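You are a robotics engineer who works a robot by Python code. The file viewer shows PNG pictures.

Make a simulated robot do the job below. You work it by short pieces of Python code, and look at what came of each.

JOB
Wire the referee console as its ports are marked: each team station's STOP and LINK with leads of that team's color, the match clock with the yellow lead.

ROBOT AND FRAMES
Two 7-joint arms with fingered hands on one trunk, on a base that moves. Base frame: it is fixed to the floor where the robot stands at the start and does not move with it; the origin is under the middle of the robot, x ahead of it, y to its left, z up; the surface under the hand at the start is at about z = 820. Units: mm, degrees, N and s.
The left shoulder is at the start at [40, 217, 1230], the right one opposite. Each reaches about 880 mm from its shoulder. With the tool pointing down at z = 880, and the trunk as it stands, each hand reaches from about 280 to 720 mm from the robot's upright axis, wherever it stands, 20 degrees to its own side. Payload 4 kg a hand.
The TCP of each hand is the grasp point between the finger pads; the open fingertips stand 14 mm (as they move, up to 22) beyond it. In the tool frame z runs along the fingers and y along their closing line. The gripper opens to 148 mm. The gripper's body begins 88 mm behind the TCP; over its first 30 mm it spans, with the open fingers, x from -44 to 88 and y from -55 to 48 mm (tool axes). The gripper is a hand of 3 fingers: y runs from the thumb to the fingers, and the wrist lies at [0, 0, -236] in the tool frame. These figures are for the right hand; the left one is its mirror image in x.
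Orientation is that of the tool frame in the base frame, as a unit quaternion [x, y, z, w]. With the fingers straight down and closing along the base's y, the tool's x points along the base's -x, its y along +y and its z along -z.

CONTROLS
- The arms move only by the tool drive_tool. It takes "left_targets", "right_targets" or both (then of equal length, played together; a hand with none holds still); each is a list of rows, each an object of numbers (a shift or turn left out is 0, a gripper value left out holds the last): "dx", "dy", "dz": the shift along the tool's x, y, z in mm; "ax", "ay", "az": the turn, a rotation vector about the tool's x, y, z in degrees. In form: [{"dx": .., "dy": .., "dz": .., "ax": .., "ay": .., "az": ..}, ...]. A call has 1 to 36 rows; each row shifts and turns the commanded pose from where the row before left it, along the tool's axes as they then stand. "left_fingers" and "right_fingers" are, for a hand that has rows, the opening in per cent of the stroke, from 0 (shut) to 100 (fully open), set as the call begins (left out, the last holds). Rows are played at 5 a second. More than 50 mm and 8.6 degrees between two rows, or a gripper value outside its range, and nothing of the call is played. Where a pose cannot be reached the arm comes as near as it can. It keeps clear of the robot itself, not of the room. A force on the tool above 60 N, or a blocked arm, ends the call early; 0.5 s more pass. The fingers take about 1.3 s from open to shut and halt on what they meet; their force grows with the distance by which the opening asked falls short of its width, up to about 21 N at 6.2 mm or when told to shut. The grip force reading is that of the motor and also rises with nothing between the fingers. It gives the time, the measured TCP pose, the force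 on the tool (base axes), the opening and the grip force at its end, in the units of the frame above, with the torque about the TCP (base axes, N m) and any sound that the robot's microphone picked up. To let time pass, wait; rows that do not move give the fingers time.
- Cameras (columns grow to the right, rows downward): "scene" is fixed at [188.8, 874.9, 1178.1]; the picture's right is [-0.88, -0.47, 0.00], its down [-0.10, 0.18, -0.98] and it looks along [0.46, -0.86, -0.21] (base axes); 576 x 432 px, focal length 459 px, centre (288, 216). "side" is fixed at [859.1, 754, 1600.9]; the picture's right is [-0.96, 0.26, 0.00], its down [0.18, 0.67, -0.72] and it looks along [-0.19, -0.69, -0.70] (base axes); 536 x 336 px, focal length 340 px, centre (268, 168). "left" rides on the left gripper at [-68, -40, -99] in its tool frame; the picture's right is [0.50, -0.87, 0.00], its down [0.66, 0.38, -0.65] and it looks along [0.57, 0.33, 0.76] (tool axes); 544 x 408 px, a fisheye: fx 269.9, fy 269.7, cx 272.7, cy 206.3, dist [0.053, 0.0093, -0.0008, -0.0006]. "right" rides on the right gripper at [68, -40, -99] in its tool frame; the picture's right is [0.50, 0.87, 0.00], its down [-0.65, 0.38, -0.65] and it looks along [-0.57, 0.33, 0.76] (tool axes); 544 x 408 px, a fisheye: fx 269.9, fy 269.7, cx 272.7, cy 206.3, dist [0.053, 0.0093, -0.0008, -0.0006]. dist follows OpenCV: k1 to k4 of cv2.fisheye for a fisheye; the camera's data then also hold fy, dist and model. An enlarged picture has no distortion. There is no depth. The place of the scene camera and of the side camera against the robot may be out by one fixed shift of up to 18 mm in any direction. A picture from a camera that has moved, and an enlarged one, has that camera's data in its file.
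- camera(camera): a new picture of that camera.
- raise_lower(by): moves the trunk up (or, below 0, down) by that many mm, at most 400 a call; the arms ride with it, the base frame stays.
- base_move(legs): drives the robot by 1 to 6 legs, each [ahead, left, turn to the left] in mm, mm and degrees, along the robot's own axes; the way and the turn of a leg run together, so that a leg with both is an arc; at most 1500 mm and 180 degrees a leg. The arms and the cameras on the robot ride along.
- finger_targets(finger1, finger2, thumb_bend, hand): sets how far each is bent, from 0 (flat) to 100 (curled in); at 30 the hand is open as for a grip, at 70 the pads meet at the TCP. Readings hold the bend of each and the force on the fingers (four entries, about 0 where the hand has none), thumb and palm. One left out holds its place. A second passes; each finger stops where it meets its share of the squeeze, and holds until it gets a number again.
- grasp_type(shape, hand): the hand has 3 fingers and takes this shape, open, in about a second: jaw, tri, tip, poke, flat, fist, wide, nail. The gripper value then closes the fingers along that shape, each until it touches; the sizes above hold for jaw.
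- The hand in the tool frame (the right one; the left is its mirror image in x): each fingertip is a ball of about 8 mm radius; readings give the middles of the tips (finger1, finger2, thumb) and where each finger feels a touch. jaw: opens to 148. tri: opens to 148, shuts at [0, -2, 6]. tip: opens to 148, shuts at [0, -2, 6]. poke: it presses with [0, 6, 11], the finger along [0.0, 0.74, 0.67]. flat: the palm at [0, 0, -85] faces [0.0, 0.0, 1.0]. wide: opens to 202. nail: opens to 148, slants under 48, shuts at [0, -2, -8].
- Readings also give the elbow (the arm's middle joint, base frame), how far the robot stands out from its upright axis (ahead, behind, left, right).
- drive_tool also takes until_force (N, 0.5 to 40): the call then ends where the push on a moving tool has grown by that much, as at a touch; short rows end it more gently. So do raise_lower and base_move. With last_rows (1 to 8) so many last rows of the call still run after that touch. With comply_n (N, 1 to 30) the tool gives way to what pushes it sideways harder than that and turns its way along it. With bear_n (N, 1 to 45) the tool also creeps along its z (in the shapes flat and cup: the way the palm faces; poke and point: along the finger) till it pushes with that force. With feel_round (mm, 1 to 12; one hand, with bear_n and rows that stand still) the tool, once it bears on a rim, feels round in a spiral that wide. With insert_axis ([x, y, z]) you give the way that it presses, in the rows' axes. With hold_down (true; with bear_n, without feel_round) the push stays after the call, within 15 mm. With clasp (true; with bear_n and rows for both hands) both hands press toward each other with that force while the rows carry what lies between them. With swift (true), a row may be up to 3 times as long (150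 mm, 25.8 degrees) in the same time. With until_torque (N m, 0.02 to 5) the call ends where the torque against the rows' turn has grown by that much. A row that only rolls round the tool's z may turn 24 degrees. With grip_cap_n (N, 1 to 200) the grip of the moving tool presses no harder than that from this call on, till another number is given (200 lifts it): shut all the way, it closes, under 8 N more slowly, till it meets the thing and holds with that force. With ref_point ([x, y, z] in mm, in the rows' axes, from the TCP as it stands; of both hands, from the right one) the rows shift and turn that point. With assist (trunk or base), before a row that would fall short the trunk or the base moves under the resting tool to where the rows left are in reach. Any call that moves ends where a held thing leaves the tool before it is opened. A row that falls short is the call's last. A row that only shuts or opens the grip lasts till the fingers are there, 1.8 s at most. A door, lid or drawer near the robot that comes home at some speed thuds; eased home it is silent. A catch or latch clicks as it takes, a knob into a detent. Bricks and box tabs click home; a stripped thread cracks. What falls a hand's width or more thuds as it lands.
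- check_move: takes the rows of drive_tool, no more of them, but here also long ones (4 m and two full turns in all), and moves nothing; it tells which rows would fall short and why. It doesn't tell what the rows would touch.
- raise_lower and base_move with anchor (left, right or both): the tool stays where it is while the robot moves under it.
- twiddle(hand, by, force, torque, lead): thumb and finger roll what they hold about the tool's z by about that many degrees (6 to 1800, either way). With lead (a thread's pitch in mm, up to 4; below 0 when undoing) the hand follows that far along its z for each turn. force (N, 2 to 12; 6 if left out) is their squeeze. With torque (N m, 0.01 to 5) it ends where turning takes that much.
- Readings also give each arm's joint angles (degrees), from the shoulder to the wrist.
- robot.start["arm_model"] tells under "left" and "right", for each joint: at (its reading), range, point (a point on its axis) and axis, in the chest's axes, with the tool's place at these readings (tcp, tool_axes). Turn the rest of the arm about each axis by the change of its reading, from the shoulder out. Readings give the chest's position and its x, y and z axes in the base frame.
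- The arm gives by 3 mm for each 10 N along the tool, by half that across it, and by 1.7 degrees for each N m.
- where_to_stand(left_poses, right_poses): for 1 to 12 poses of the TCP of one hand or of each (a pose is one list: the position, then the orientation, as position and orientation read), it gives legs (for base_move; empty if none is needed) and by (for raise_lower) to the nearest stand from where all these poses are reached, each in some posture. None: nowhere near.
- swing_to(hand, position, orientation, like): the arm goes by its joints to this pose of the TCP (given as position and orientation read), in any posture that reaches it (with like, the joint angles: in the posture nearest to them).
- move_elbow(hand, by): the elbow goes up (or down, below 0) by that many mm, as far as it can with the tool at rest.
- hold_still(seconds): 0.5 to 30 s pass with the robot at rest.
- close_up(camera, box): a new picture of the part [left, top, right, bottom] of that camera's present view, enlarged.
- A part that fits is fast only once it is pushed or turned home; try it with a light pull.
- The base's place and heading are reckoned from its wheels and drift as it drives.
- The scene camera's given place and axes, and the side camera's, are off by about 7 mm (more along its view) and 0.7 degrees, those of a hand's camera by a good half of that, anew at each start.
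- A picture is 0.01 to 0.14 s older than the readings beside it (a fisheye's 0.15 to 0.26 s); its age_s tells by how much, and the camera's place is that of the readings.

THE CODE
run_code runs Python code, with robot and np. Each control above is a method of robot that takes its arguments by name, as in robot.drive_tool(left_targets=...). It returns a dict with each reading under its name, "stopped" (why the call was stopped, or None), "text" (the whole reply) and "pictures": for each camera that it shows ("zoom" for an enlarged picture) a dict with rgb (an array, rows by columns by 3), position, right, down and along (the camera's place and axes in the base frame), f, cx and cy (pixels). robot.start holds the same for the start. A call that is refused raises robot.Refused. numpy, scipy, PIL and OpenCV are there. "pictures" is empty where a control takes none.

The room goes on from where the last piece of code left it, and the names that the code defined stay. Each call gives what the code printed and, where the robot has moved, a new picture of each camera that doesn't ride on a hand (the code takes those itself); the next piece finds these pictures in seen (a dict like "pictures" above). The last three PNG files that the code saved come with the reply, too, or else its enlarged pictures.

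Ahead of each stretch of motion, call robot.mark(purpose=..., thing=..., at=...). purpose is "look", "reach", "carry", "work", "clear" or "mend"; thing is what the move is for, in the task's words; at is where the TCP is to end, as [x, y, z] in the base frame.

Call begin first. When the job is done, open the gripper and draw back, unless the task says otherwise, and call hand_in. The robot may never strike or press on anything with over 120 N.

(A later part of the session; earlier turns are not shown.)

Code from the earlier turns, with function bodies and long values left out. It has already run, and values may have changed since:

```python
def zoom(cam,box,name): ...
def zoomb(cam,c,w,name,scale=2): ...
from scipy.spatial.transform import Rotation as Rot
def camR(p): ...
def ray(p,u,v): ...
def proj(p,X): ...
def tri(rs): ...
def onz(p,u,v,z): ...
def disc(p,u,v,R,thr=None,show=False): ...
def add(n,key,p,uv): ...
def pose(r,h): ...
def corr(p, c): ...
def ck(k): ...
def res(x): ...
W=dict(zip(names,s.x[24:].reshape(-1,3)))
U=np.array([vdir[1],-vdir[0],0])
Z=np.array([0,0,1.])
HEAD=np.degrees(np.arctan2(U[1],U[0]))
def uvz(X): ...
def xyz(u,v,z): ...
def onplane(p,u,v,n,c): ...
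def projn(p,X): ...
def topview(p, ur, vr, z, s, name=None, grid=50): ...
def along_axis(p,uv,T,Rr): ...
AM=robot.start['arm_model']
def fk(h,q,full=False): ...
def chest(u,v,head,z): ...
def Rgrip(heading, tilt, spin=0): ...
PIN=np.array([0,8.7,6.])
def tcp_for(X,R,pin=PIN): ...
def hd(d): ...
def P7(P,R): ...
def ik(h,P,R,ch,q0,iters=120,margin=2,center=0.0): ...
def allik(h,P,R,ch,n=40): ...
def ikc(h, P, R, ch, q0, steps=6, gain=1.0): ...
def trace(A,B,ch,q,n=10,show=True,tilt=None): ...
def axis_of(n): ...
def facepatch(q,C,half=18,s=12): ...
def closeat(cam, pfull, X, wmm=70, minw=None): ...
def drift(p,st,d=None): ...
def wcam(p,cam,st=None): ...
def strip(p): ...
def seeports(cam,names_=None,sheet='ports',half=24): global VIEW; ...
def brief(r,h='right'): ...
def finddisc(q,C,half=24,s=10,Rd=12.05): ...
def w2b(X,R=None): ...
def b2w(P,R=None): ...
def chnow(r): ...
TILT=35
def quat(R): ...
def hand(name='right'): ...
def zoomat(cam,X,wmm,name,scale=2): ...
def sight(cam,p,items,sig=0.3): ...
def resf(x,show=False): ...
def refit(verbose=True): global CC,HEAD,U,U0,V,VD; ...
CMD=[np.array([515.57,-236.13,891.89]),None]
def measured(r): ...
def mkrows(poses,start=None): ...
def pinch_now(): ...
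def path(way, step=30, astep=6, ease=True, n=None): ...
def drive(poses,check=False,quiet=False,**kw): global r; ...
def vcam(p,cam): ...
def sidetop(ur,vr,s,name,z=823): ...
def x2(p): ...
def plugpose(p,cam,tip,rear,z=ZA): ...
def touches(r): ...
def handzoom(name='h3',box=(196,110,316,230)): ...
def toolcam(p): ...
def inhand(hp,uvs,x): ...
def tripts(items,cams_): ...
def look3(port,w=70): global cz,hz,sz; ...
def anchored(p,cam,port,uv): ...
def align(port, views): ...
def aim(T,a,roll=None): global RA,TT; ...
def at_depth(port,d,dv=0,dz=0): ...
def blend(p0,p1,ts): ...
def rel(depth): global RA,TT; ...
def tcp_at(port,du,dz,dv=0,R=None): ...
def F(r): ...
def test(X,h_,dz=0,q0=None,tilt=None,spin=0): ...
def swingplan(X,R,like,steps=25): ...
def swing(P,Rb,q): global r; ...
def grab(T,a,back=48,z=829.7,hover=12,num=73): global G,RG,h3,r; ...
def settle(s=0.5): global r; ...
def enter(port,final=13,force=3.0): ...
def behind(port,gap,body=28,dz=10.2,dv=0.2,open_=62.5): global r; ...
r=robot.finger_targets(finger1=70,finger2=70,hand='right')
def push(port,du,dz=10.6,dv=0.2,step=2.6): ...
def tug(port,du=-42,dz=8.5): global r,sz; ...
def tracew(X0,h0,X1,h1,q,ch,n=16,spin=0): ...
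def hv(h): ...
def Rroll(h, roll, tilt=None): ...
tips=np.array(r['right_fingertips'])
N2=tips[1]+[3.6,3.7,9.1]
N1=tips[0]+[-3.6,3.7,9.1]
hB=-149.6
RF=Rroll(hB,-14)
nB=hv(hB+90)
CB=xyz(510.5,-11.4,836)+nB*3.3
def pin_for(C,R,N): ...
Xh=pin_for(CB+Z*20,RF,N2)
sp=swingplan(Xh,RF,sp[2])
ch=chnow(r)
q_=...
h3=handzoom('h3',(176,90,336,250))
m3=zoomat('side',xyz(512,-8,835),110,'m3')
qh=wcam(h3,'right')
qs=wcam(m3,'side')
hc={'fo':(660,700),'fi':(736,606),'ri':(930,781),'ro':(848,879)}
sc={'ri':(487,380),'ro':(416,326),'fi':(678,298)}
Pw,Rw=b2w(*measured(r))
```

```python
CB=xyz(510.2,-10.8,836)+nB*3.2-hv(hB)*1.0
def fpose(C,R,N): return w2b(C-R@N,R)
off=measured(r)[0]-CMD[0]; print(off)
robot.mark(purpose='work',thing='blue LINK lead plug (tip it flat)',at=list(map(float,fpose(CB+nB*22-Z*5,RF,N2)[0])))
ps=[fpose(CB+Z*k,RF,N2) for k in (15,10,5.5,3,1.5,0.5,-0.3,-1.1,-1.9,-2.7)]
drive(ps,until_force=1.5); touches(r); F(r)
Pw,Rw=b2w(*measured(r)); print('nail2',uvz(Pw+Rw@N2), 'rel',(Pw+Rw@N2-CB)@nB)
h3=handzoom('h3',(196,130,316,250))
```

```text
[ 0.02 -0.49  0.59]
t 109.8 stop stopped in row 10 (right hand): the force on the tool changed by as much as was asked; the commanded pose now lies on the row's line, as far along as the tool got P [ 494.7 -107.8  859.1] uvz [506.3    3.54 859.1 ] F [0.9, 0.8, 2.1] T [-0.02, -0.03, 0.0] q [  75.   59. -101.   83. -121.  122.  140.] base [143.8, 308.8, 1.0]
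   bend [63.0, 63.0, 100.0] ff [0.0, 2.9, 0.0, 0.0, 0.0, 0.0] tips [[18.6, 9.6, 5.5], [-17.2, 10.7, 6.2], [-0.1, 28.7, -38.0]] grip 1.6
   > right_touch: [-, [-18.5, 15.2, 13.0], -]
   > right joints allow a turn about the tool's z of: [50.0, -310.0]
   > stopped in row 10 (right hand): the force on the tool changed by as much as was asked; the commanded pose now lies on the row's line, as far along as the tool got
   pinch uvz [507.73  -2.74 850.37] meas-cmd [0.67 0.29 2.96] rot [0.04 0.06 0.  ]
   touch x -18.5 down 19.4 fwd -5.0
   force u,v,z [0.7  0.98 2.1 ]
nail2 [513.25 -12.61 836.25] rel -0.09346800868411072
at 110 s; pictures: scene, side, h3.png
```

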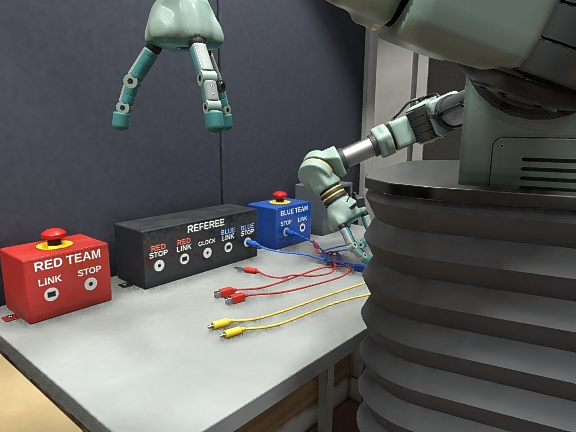

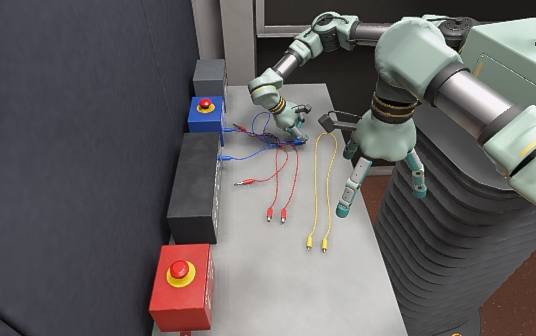

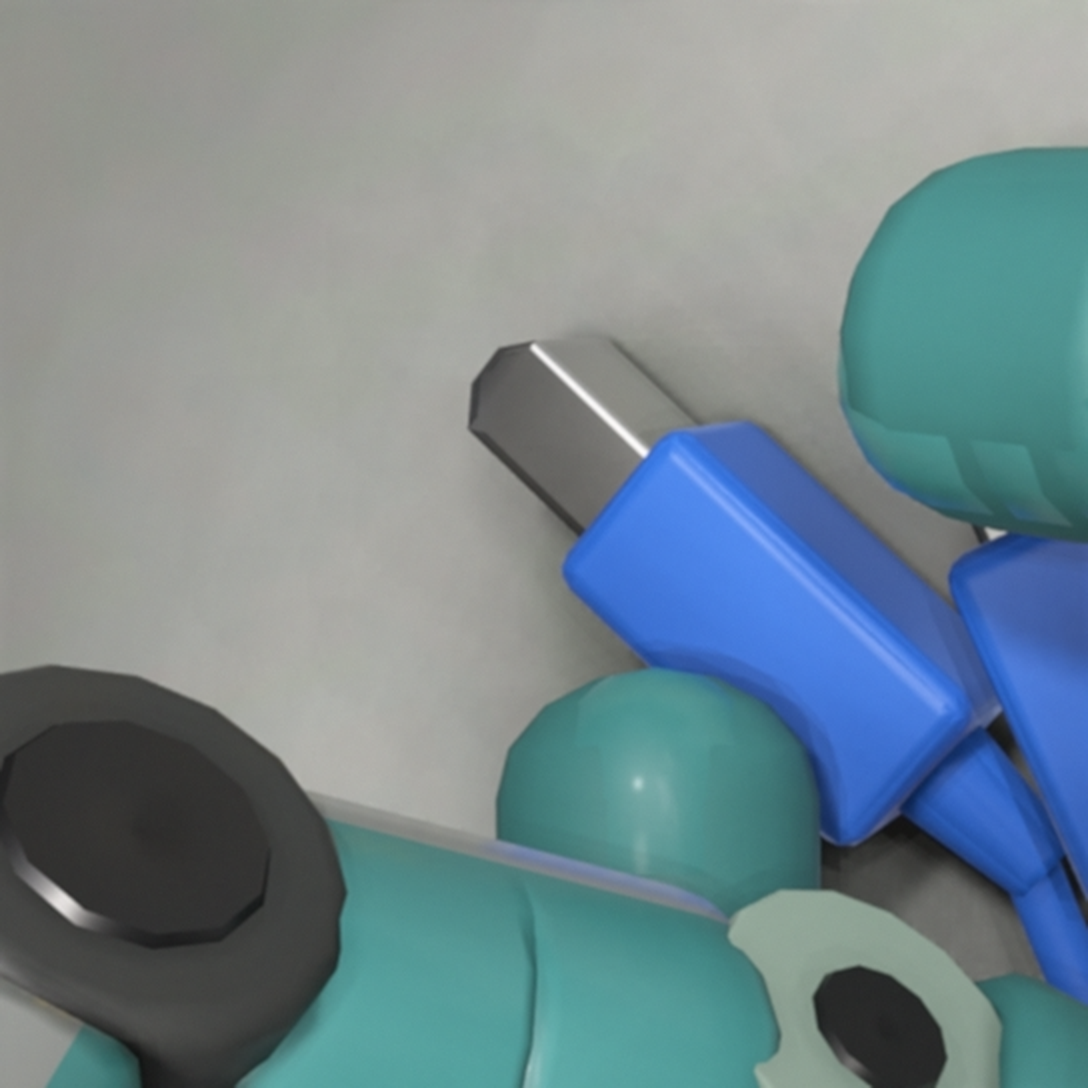

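```python
Pw,Rw=b2w(*CMD); C0=Pw+Rw@N2
prof=[(2,-.5),(4.5,-.6),(7,-.9),(9.5,-1.8),(12,-3),(14.5,-4.5),(17,-5.5),(20,-5.5),(22,-5.5)]
drive([fpose(C0+nB*s+Z*dz,RF,N2) for s,dz in prof]); touches(r); F(r)
settle()
h3=handzoom('h3',(196,110,336,250)); m3=zoomat('side',xyz(512,-14,830),110,'m3')
```

```text
t 112.0 stop None P [ 500.7 -128.2  851.9] uvz [516.63 -15.04 851.9 ] F [0.1, -0.4, 0.7] T [-0.02, 0.04, -0.02] q [  74.   58. -102.   78. -121.  122.  135.] base [143.7, 308.8, 1.0]
   bend [63.0, 63.0, 100.0] ff [0.1, 0.0, 0.0, 0.0, 0.0, 0.0] tips [[18.6, 9.4, 5.5], [-18.8, 10.3, 6.4], [-0.1, 28.7, -38.0]] grip 0.1
   > right joints allow a turn about the tool's z of: [40.0, -310.0]
   pinch uvz [517.54 -21.37 841.72] meas-cmd [-1.19  0.59 -3.14] rot [ 0.13  0.07 -0.02]
   force u,v,z [ 0.19 -0.37  0.7 ]
   settled: meas-cmd uvz [-1.33  0.37 -3.17] ff [0.0, 0.0]
   force u,v,z [ 0.2   0.2  -0.37]
at 113 s; pictures: scene, side, h3.png, m3.png
```

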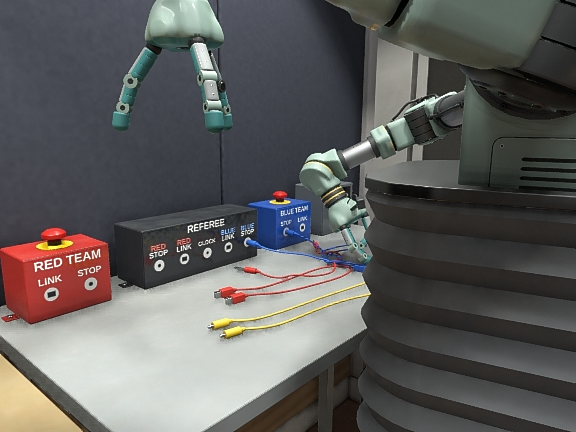

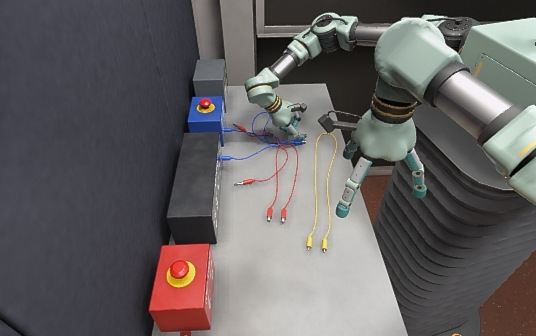

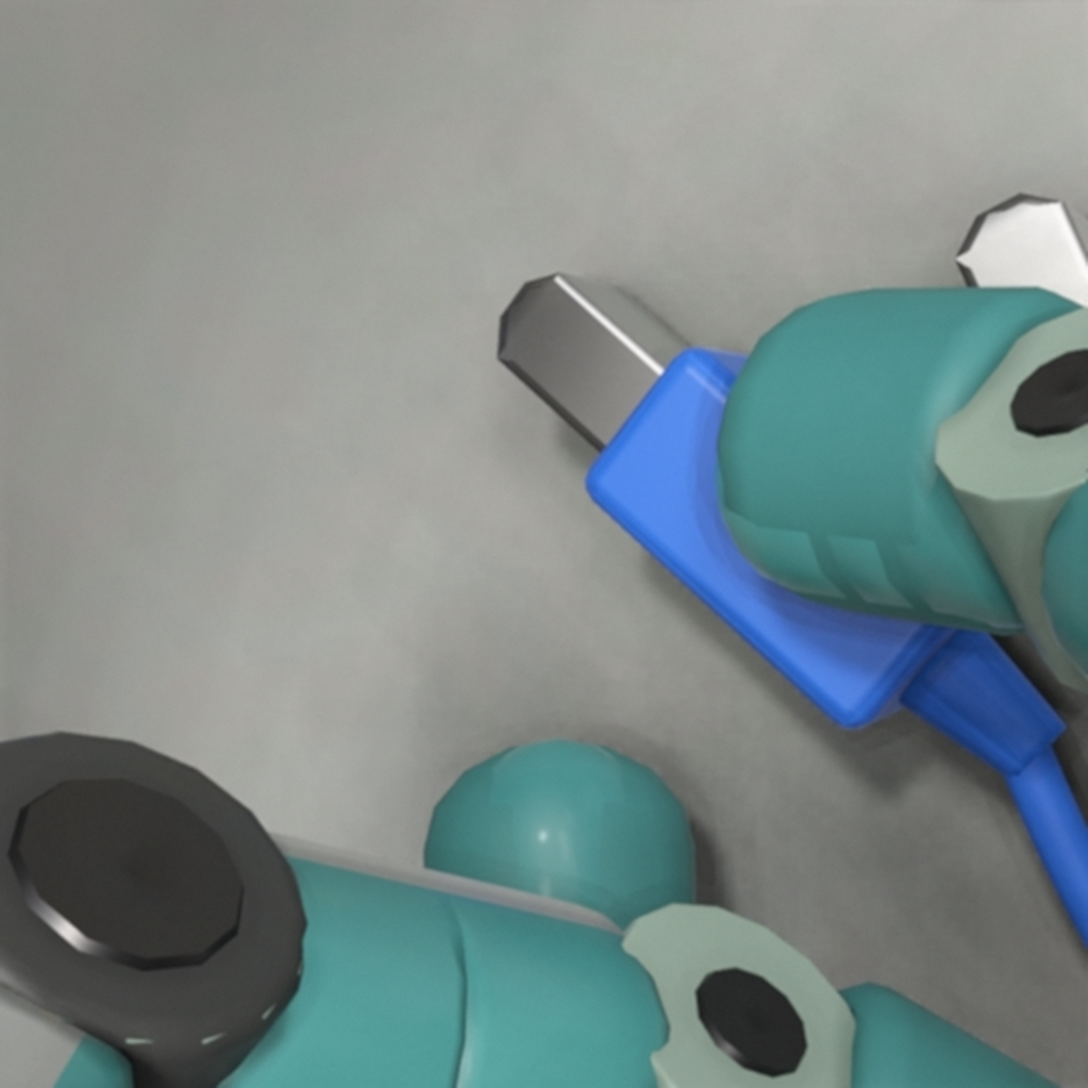

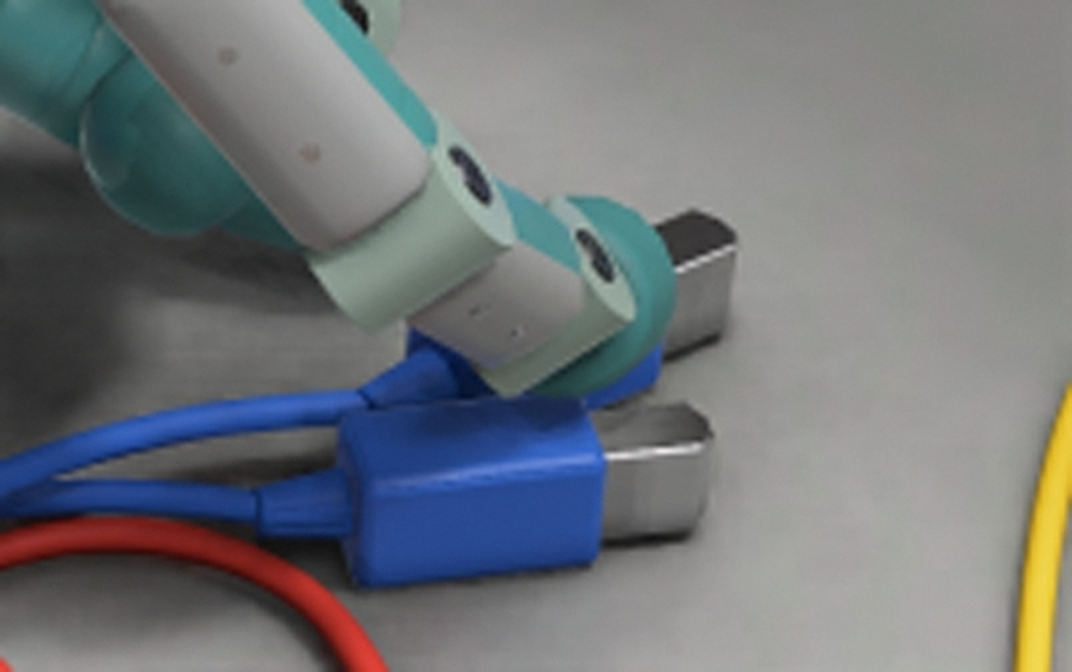

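```python
qh=wcam(h3,'right'); qs=wcam(m3,'side')
hc={'fo':(583,486),'fi':(690,345),'ro':(851,734)}
for zt in (836,):
    P={k:uvz(onz(qh,*hc[k],zt)) for k in hc}; print(P); print(hd(P['fo']-P['ro']),np.linalg.norm(P['fo']-P['ro']),np.linalg.norm(P['fo']-P['fi']))
    for k in hc: print(k,(onz(qh,*hc[k],zt)-xyz(510.2,-10.8,836))@nB,(onz(qh,*hc[k],zt)-xyz(510.2,-10.8,836))@hv(hB))
CMD[:]=list(measured(r))
Pw,Rw=b2w(*CMD); print('n1',uvz(Pw+Rw@N1),(Pw+Rw@N1-xyz(510.2,-10.8,836))@nB,'n2',uvz(Pw+Rw@N2),(Pw+Rw@N2-xyz(510.2,-10.8,836))@nB)
cz=zoomat('scene',xyz(512,-5,830),110,'cz')
m4=zoomat('side',xyz(590,-10,828),200,'m4')
rl=zoomat('scene',xyz(625,330,828),90,'rl')
```

```text
{'fo': array([502.97, -24.89, 836.  ]), 'fi': array([496.43, -14.14, 836.  ]), 'ro': array([525.49, -11.76, 836.  ])}
-149.74131481729088 26.068443523171624 12.58931225573457
fo 8.496842128382237 13.365899454150675
fi -4.090842163821221 13.568352491180601
ro 8.561137502839436 -12.702464779640627
n1 [507.94  -7.32 835.97] -4.145014157070389 n2 [523.01 -31.17 827.56] 24.053616238698645
at 113 s; pictures: cz.png, m4.png, rl.png
```

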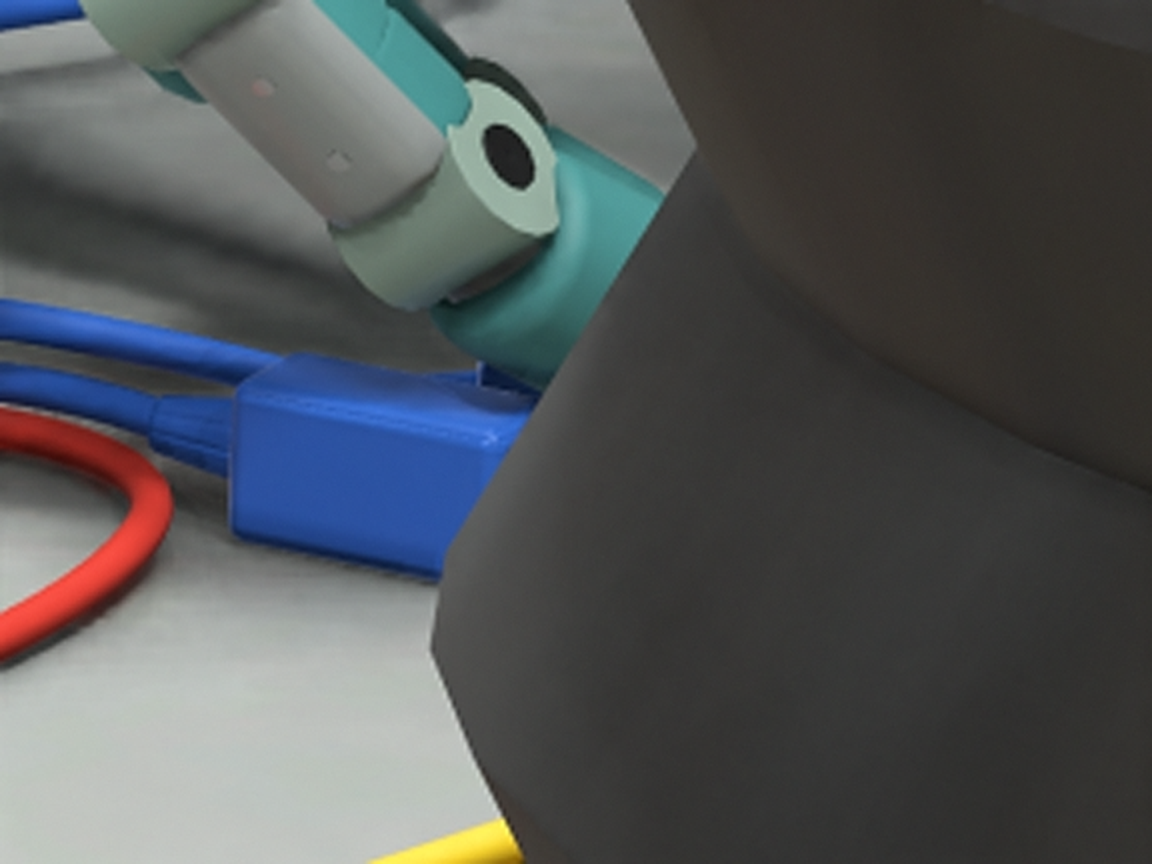

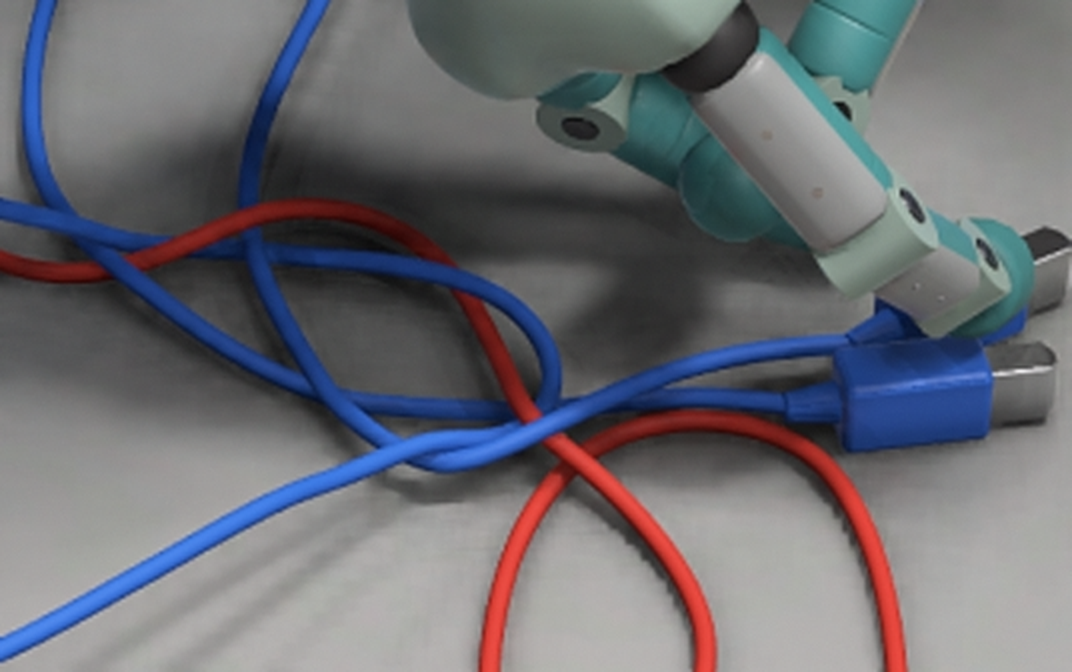

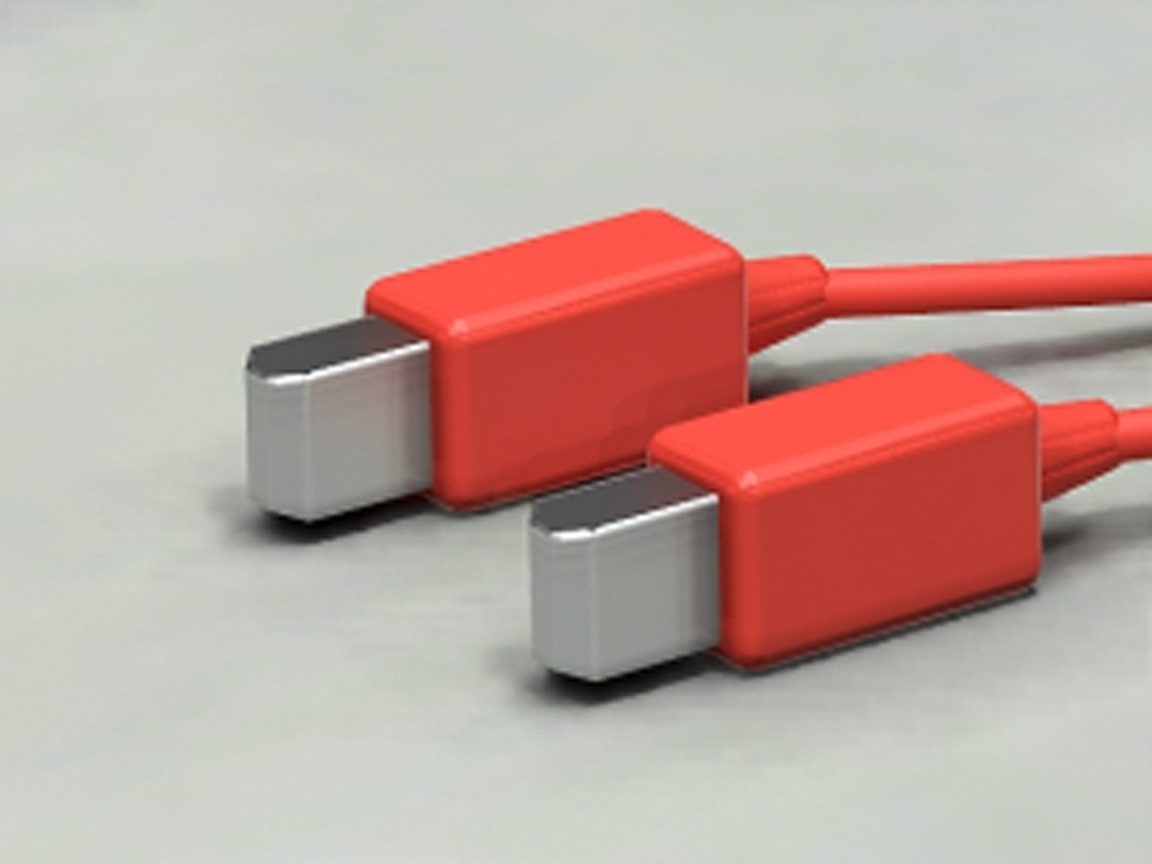

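```python
robot.mark(purpose='mend',thing='blue LINK lead plug (tip it flat)',at=list(map(float,fpose(CB+nB*22-Z*3,RF,N1)[0])))
B0=xyz(510.2,-10.8,836)
RF=b2w(*CMD)[1]
drive([fpose(B0+nB*s+Z*dz,RF,N1) for s,dz in [(-2,1.5),(2,2.5),(5.5,2),(6,0.5),(6,-1),(6,-1.5),(6,-1.5)]]); touches(r); F(r)
Pw,Rw=b2w(*measured(r)); print('n1',uvz(Pw+Rw@N1),(Pw+Rw@N1-B0)@nB)
h3=handzoom('h3',(196,110,336,250))
```

```text
t 114.6 stop None P [ 505.7 -137.9  850.8] uvz [523.64 -23.41 850.8 ] F [-0.8, 0.9, 1.6] T [0.04, 0.02, 0.04] q [  75.   58. -103.   75. -121.  122.  133.] base [143.7, 308.8, 1.0]
   bend [63.0, 63.0, 100.0] ff [1.2, 0.1, 0.0, 0.0, 0.0, 0.0] tips [[16.3, 11.3, 5.2], [-18.8, 10.3, 6.4], [-0.1, 28.7, -38.0]] grip 0.7
   > right_touch: [[13.8, 13.5, 14.3], -, -]
   > right joints allow a turn about the tool's z of: [60.0, -310.0]
   pinch uvz [524.66 -29.9  842.43] meas-cmd [ 1.84 -0.34  2.21] rot [0.04 0.03 0.02]
   touch x 13.8 down 19.5 fwd -2.9
   force u,v,z [-0.98  0.7   1.6 ]
n1 [515.09 -15.9  836.72] 6.873662886259357
at 115 s; pictures: scene, side, h3.png
```

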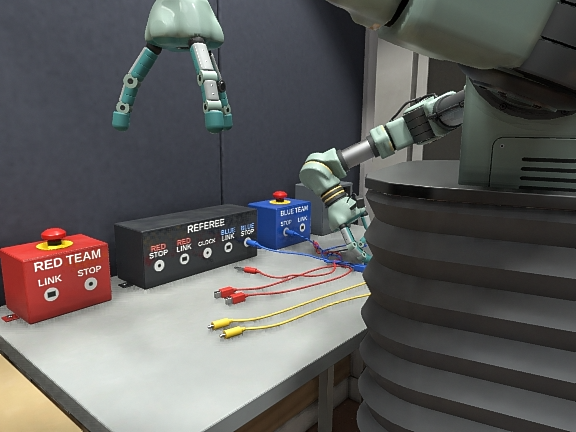

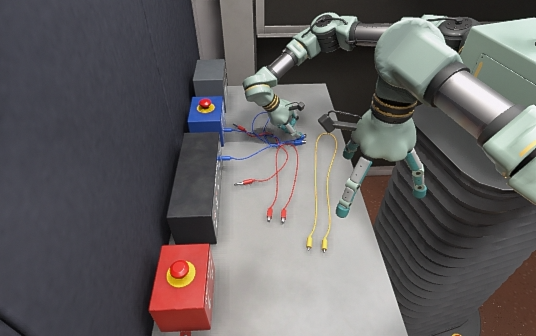

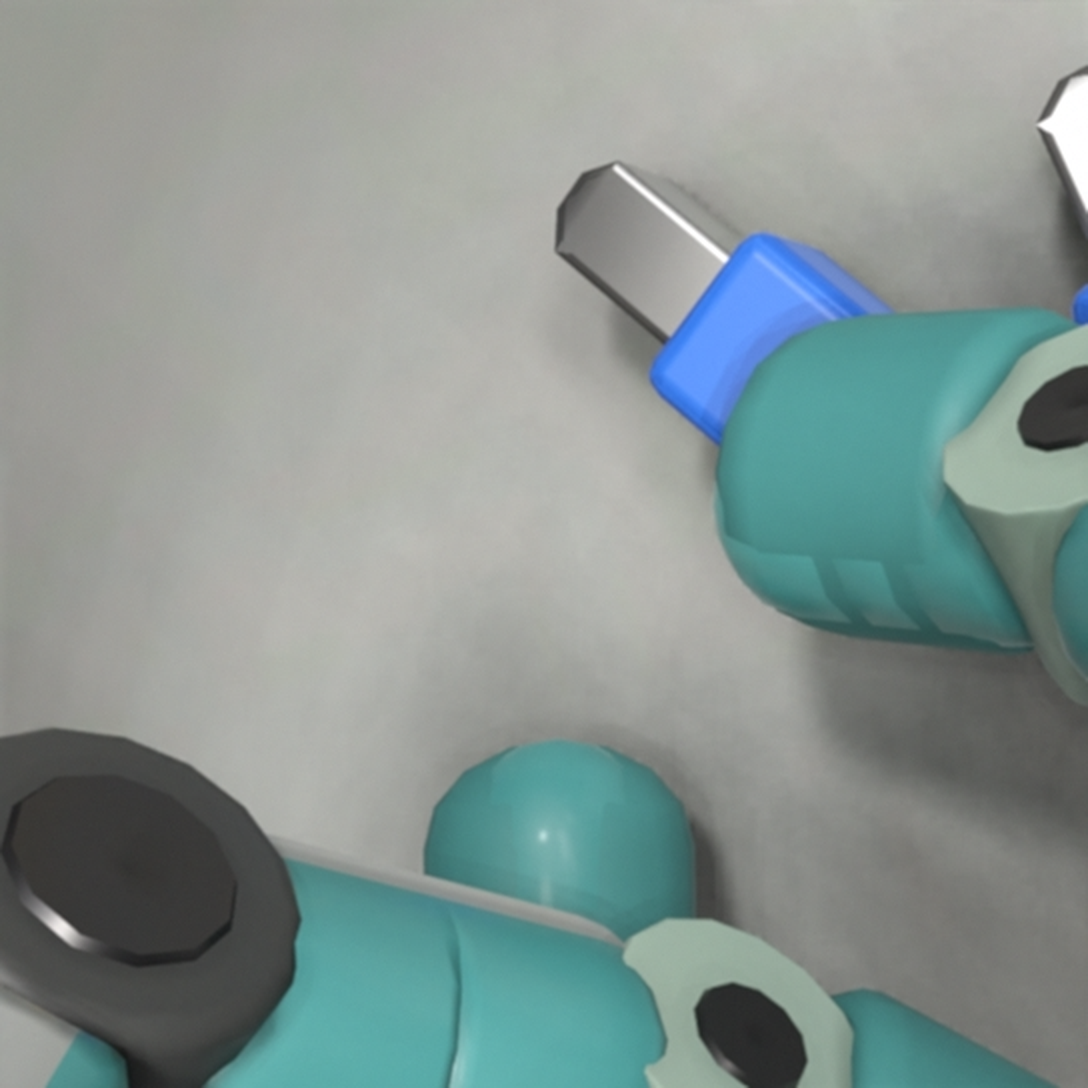

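```python
qh=wcam(h3,'right')
for k,c in {'fo':(647,378),'fi':(760,229)}.items(): X=onz(qh,*c,836)-B0; print(k,X@nB,X@hv(hB))
Pw,Rw=b2w(*measured(r)); X=Pw+Rw@np.array(r['right_touch'][0])-B0; print('touch',X@nB,X@hv(hB),X[2])
def rel_move(steps,**kw):
    P0,R0=b2w(*CMD); return drive([w2b(P0+d,R0) for d in steps],**kw)
rel_move([nB*s+Z*dz for s,dz in [(2,-.3),(4,-.5),(6,-.8),(7,-1),(7,-1)]]); touches(r); F(r)
settle()
h3=handzoom('h3',(196,110,336,250)); m3=zoomat('side',xyz(512,-14,830),110,'m3')
```

```text
fo 10.969905071750881 13.171809520331978
fi -1.9011814773502698 13.361707794372181
touch 8.069130311999118 -1.976419542601705 0.55282020333118
t 116.3 stop None P [ 507.5 -146.8  852.1] uvz [527.35 -31.69 852.1 ] F [0.8, 1.3, 0.0] T [0.01, -0.01, -0.01] q [  75.   58. -103.   74. -121.  122.  131.] base [143.7, 308.8, 1.0]
   bend [64.0, 63.0, 100.0] ff [0.1, 0.0, 0.0, 0.0, 0.0, 0.1] tips [[17.8, 5.6, 6.6], [-18.8, 10.3, 6.4], [-0.1, 28.7, -38.0]] grip 0.1
   > right joints allow a turn about the tool's z of: [60.0, -300.0]
   pinch uvz [528.47 -36.91 841.64] meas-cmd [ 1.88 -1.34  2.41] rot [ 0.02 -0.01 -0.  ]
   force u,v,z [0.49 1.44 0.  ]
   settled: meas-cmd uvz [ 1.99 -0.77  2.59] ff [0.0, 0.0]
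   force u,v,z [ 0.23  0.07 -0.19]
at 117 s; pictures: scene, side, h3.png, m3.png
```

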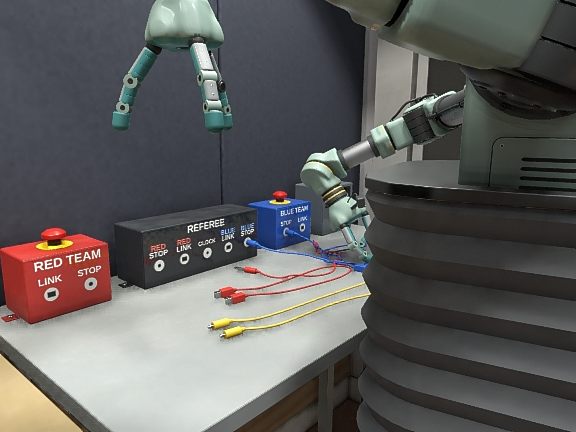

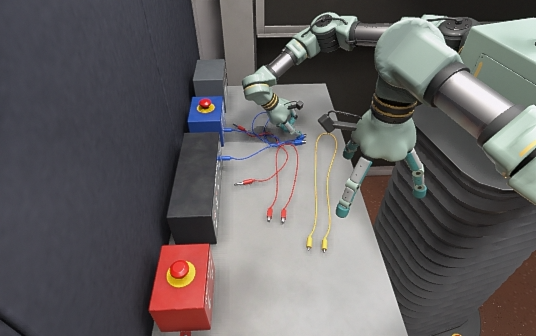

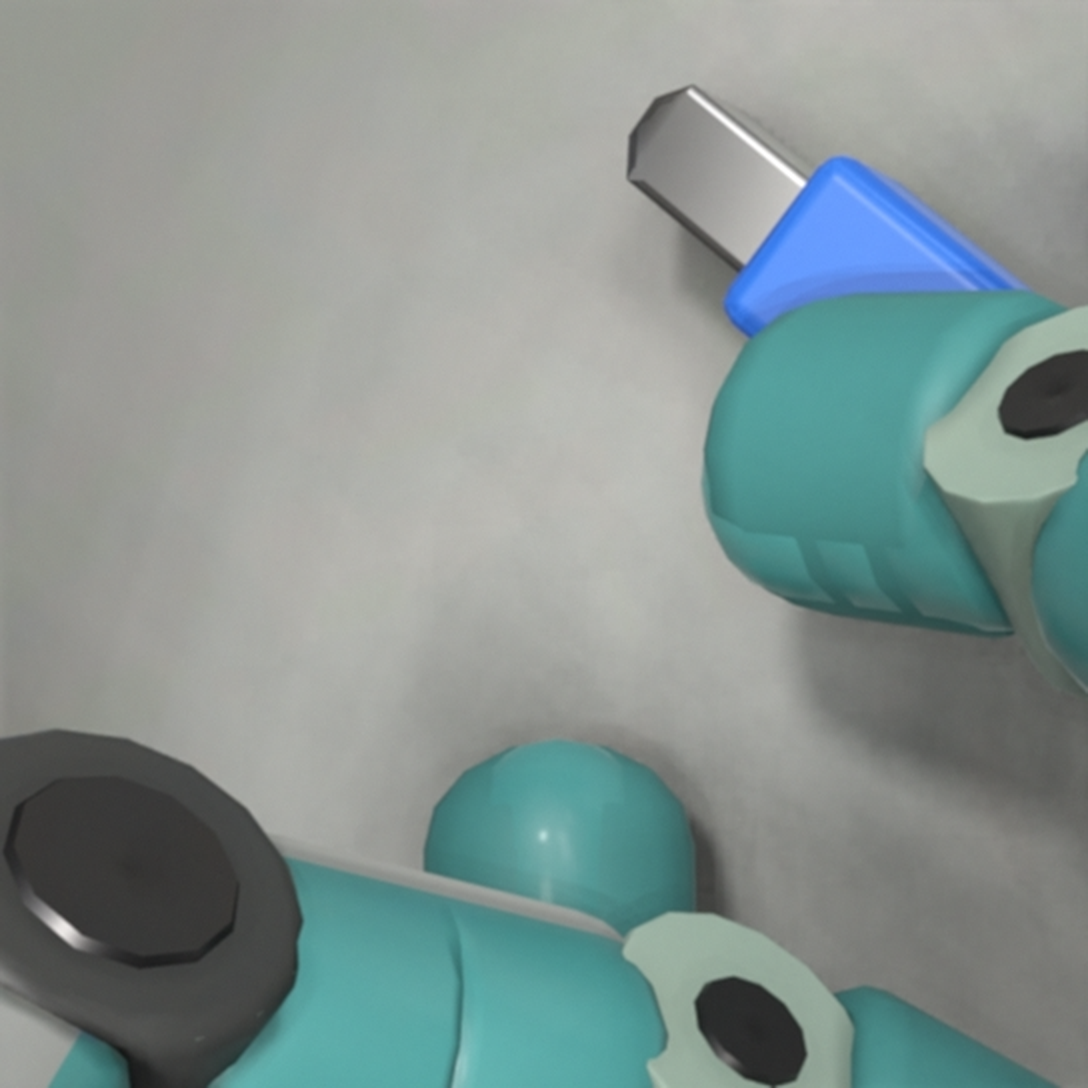

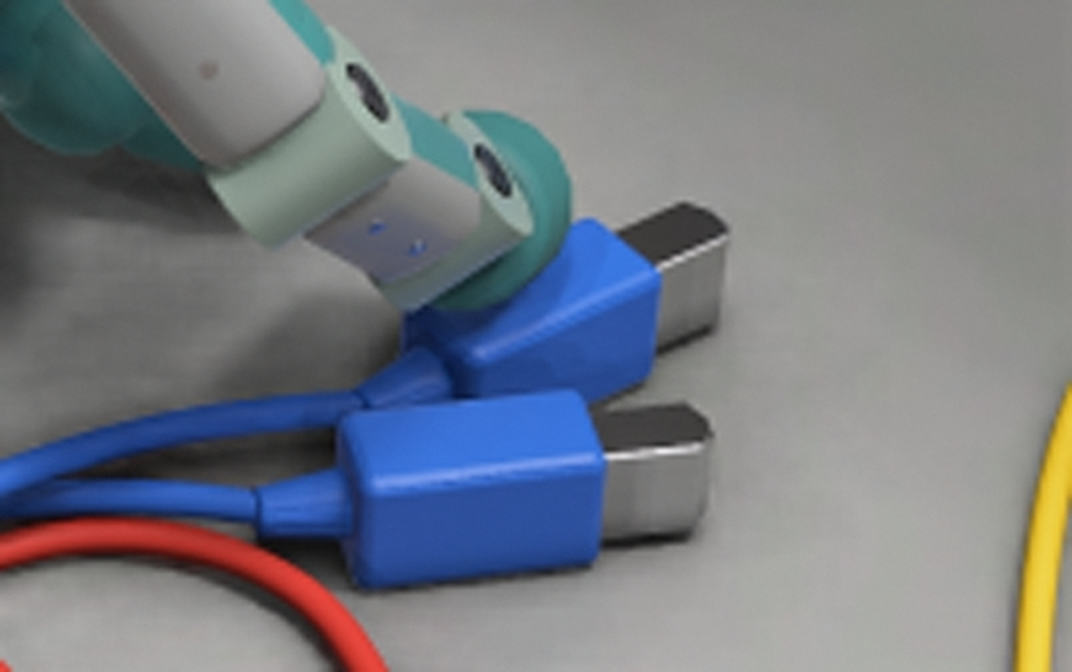

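```python
qh=wcam(h3,'right')
for k,c in {'fo':(720,306),'fi':(840,152)}.items(): X=onz(qh,*c,836)-B0; print(k,X@nB,X@hv(hB))
T1=np.array([18.0,9.6,5.8]); T2=np.array([-18.3,10.3,6.2])
so=(onz(qh,720,306,836)-B0)@nB
R2=Rroll(hB,23)
Cb=B0+nB*(so-3.0)-hv(hB)*0.5+Z*8
Pw,Rw=b2w(*measured(r)); print('ball now',uvz(Pw+Rw@T1),'target',uvz(Cb))
ps=path([(pin_for(Cb+Z*7+nB*3,Rroll(hB,3),T1),Rroll(hB,3)),(pin_for(Cb+Z*4,R2,T1),R2)],step=10,astep=6.5)
print(len(ps),[round((b2w(*p)[0]+b2w(*p)[1]@T1)[2],1) for p in ps])
drive(ps,check=True)
```

```text
fo 10.968411384535692 11.753460121810981
fi -1.840347304435407 11.786657713340615
ball now [520.19 -21.22 845.87] target [514.66 -17.42 844.  ]
8 [np.float64(845.5), np.float64(848.3), np.float64(850.5), np.float64(850.9), np.float64(850.4), np.float64(849.7), np.float64(848.8), np.float64(848.0)]
check: every row is in reach
right fingertips at the last pose, as now bent (base frame): [[503.0, -121.0, 849.0], [513.0, -154.0, 864.0], [544.0, -115.0, 879.0]]
at 117 s; pictures: scene, side
```

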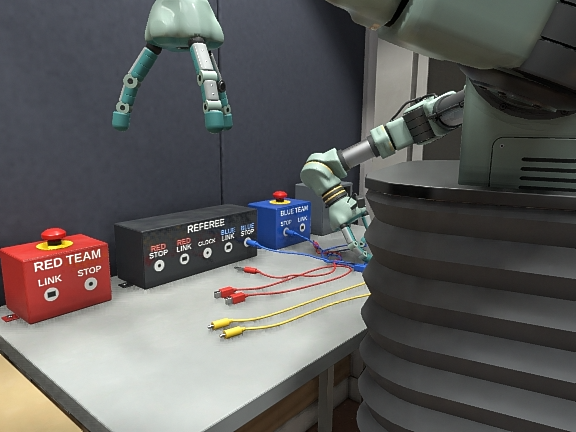

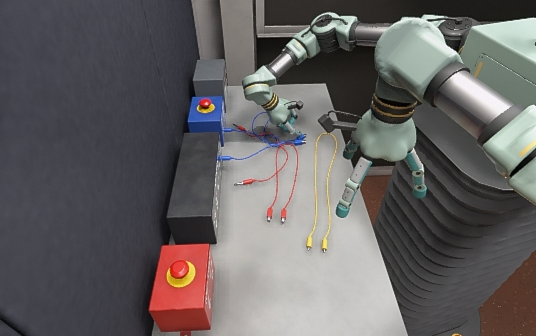

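```python
drive(ps); settle()
Pw,Rw=b2w(*measured(r)); X=Pw+Rw@T1-B0; print('ball',X@nB,X@hv(hB),X[2])
h3=handzoom('h3',(196,110,336,250))
```

```text
t 118.9 stop None P [ 502.6 -134.7  865.4] uvz [519.91 -20.97 865.4 ] F [0.2, 0.0, -1.3] T [0.02, 0.02, -0.01] q [  80.   55. -110.   99. -148.  130.  170.] base [143.7, 308.8, 1.0]
   bend [63.0, 63.0, 100.0] ff [0.1, 0.0, 0.0, 0.0, 0.0, 0.1] tips [[18.1, 9.9, 5.7], [-18.8, 10.3, 6.4], [-0.1, 28.7, -38.0]] grip 0.0
   > right joints allow a turn about the tool's z of: [10.0, -360.0]
   pinch uvz [523.58 -32.88 857.11] meas-cmd [ 1.07 -1.14  1.73] rot [ 0.07 -0.3   0.03]
   settled: meas-cmd uvz [ 1.25 -0.99  1.72] ff [0.0, 0.1]
   force u,v,z [-0.27 -0.08 -0.12]
ball 9.458608655714631 -1.1593507820927937 13.736868554067428
at 119 s; pictures: scene, side, h3.png
```

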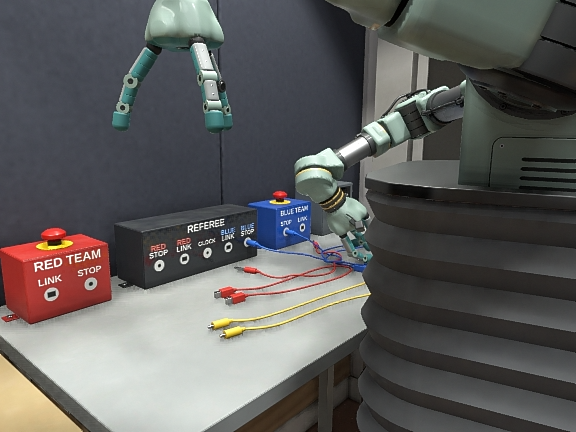

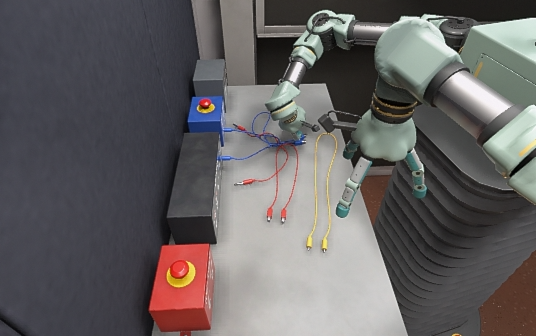

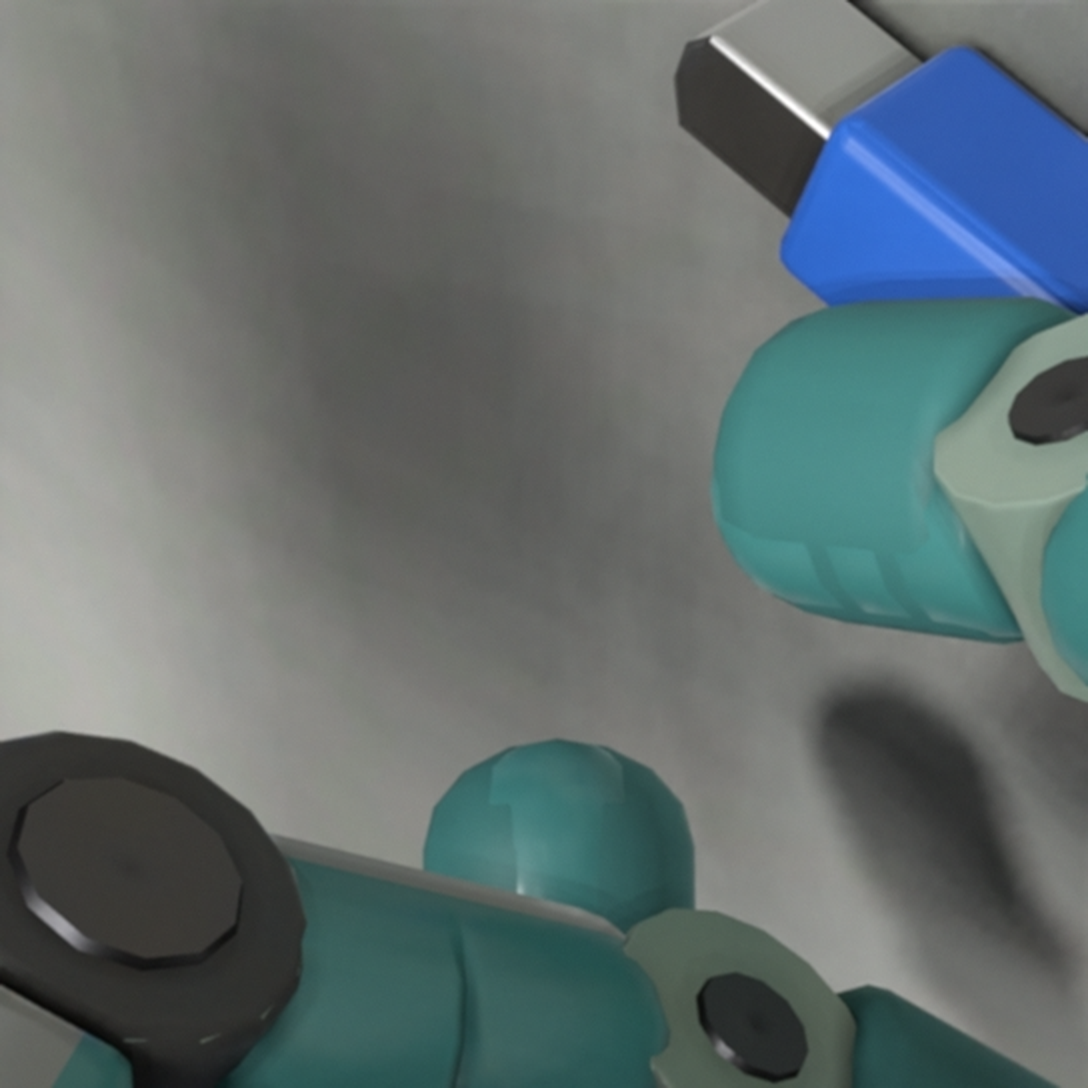

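```python
qh=wcam(h3,'right')
for k,c in {'fo':(777,255),'fi':(843,128)}.items(): X=onz(qh,*c,836)-B0; print(k,X@nB,X@hv(hB))
CMD[:]=list(measured(r))
rel_move([nB*s+Z*dz for s,dz in [(-1,-2),(-1.6,-4),(-1.6,-5.5),(-1.6,-6.5),(-1.6,-7.5),(-1.6,-8.2),(-1.6,-8.2)]]); touches(r); F(r)
Pw,Rw=b2w(*measured(r)); X=Pw+Rw@T1-B0; print('ball',X@nB,X@hv(hB),X[2])
if r['right_touch'][0] is not None and not isinstance(r['right_touch'][0],str):
    X=Pw+Rw@np.array(r['right_touch'][0])-B0; print('touch',X@nB,X@hv(hB),X[2])
h3=handzoom('h3',(216,100,356,240))
```

```text
fo 10.437852280622186 14.114159599568737
fi -1.4390551771274105 13.927508904957921
t 121.3 stop None P [ 502.1 -132.   859.5] uvz [518.83 -18.44 859.5 ] F [-1.4, -1.5, 7.7] T [0.1, -0.03, -0.04] q [  78.   55. -109.   98. -148.  130.  171.] base [143.7, 308.8, 1.0]
   bend [64.0, 63.0, 100.0] ff [8.3, 0.0, 0.0, 0.0, 0.0, 0.1] tips [[17.2, 9.1, 5.1], [-18.8, 10.3, 6.4], [-0.1, 28.7, -38.0]] grip 3.7
   > right_touch: [[19.1, 16.3, 10.7], -, -]
   > right joints allow a turn about the tool's z of: [10.0, -360.0]
   pinch uvz [522.36 -30.44 850.91] meas-cmd [-0.11  1.2   2.02] rot [ 0.17 -0.06 -0.07]
   touch x 19.1 down 18.1 fwd -7.2
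   force u,v,z [-1.04 -1.77  7.7 ]
ball 6.645623862703078 -1.4666870452407914 7.59680547134667
touch 8.688737726040529 -4.199446846257063 -0.04961261893504343
at 121 s; pictures: scene, side, h3.png
```

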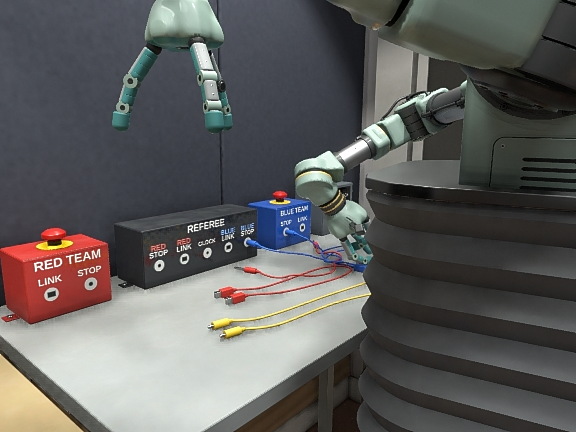

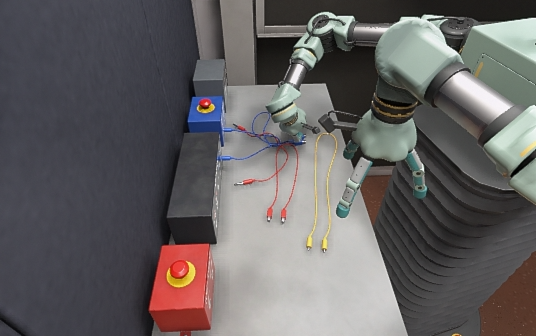

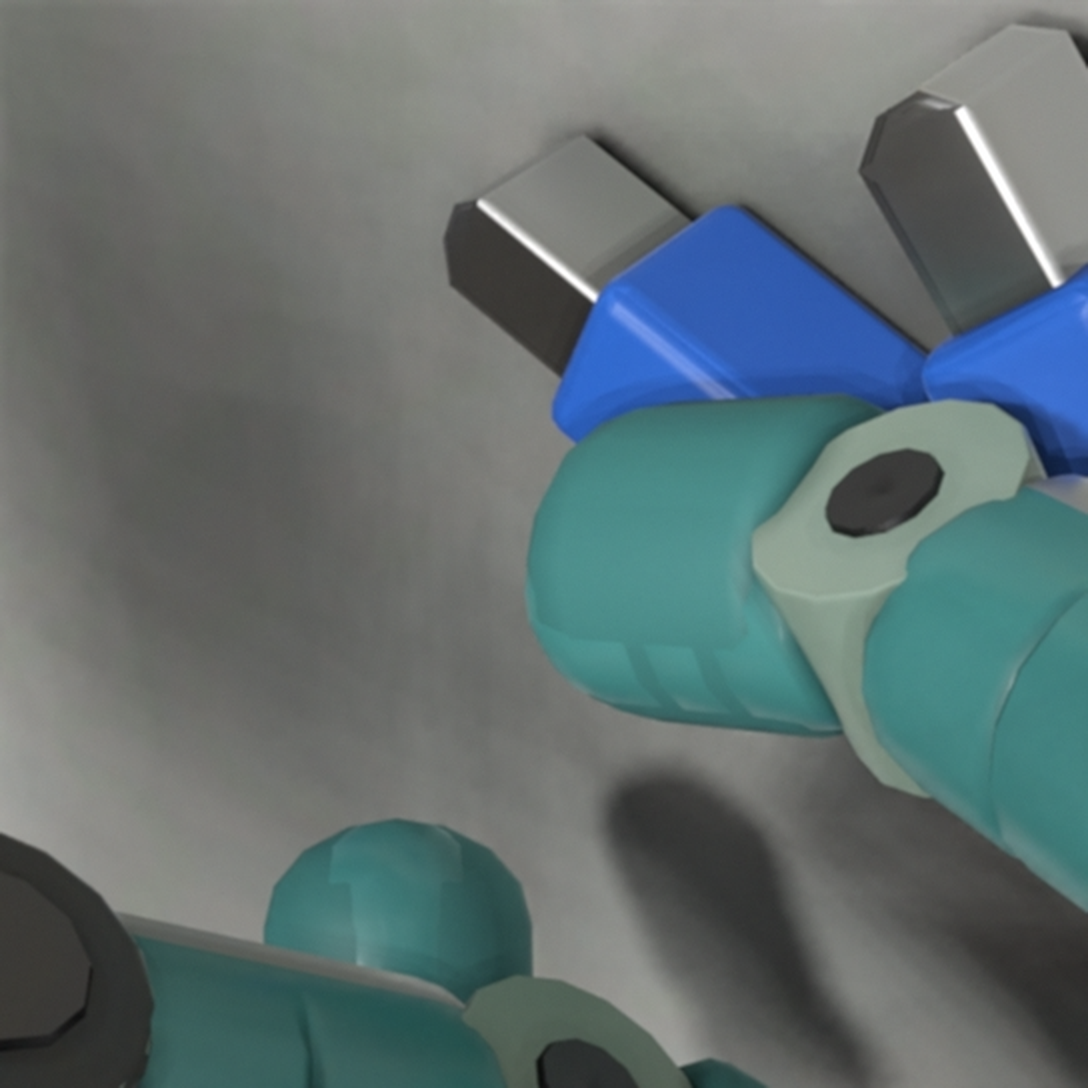

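```python
rel_move([nB*s+Z*dz for s,dz in [(1,.8),(3,1.2),(5.5,1.2),(8,1.0),(8,1.0)]]); touches(r); F(r)
settle()
Pw,Rw=b2w(*measured(r)); X=Pw+Rw@T1-B0; print('ball',X@nB,X@hv(hB),X[2])
h3=handzoom('h3',(216,100,356,240))
```

```text
t 122.9 stop None P [ 505.5 -139.5  861.5] uvz [523.8  -25.01 861.5 ] F [0.8, 1.0, 5.8] T [0.15, -0.06, -0.06] q [  79.   55. -110.   97. -148.  130.  170.] base [143.8, 308.9, 1.0]
   bend [63.0, 63.0, 100.0] ff [5.7, 0.1, 0.1, 0.0, 0.1, 0.0] tips [[16.3, 12.1, 6.9], [-18.8, 10.3, 6.4], [-0.1, 28.7, -38.0]] grip 2.8
   > right_touch: [[26.9, 19.3, 5.4], -, -]
   > right joints allow a turn about the tool's z of: [10.0, -360.0]
   pinch uvz [528.   -37.02 852.31] meas-cmd [1.51 1.19 2.41] rot [-0.07  0.03  0.03]
   touch x 26.9 down 15.5 fwd -12.7
   force u,v,z [0.56 1.15 5.8 ]
   settled: meas-cmd uvz [-0.65  0.63  0.59] ff [3.7, 0.1]
   force u,v,z [0.84 0.81 4.44]
ball 14.976225231828563 -0.9028125382872819 7.136066523413888
at 124 s; pictures: scene, side, h3.png
```

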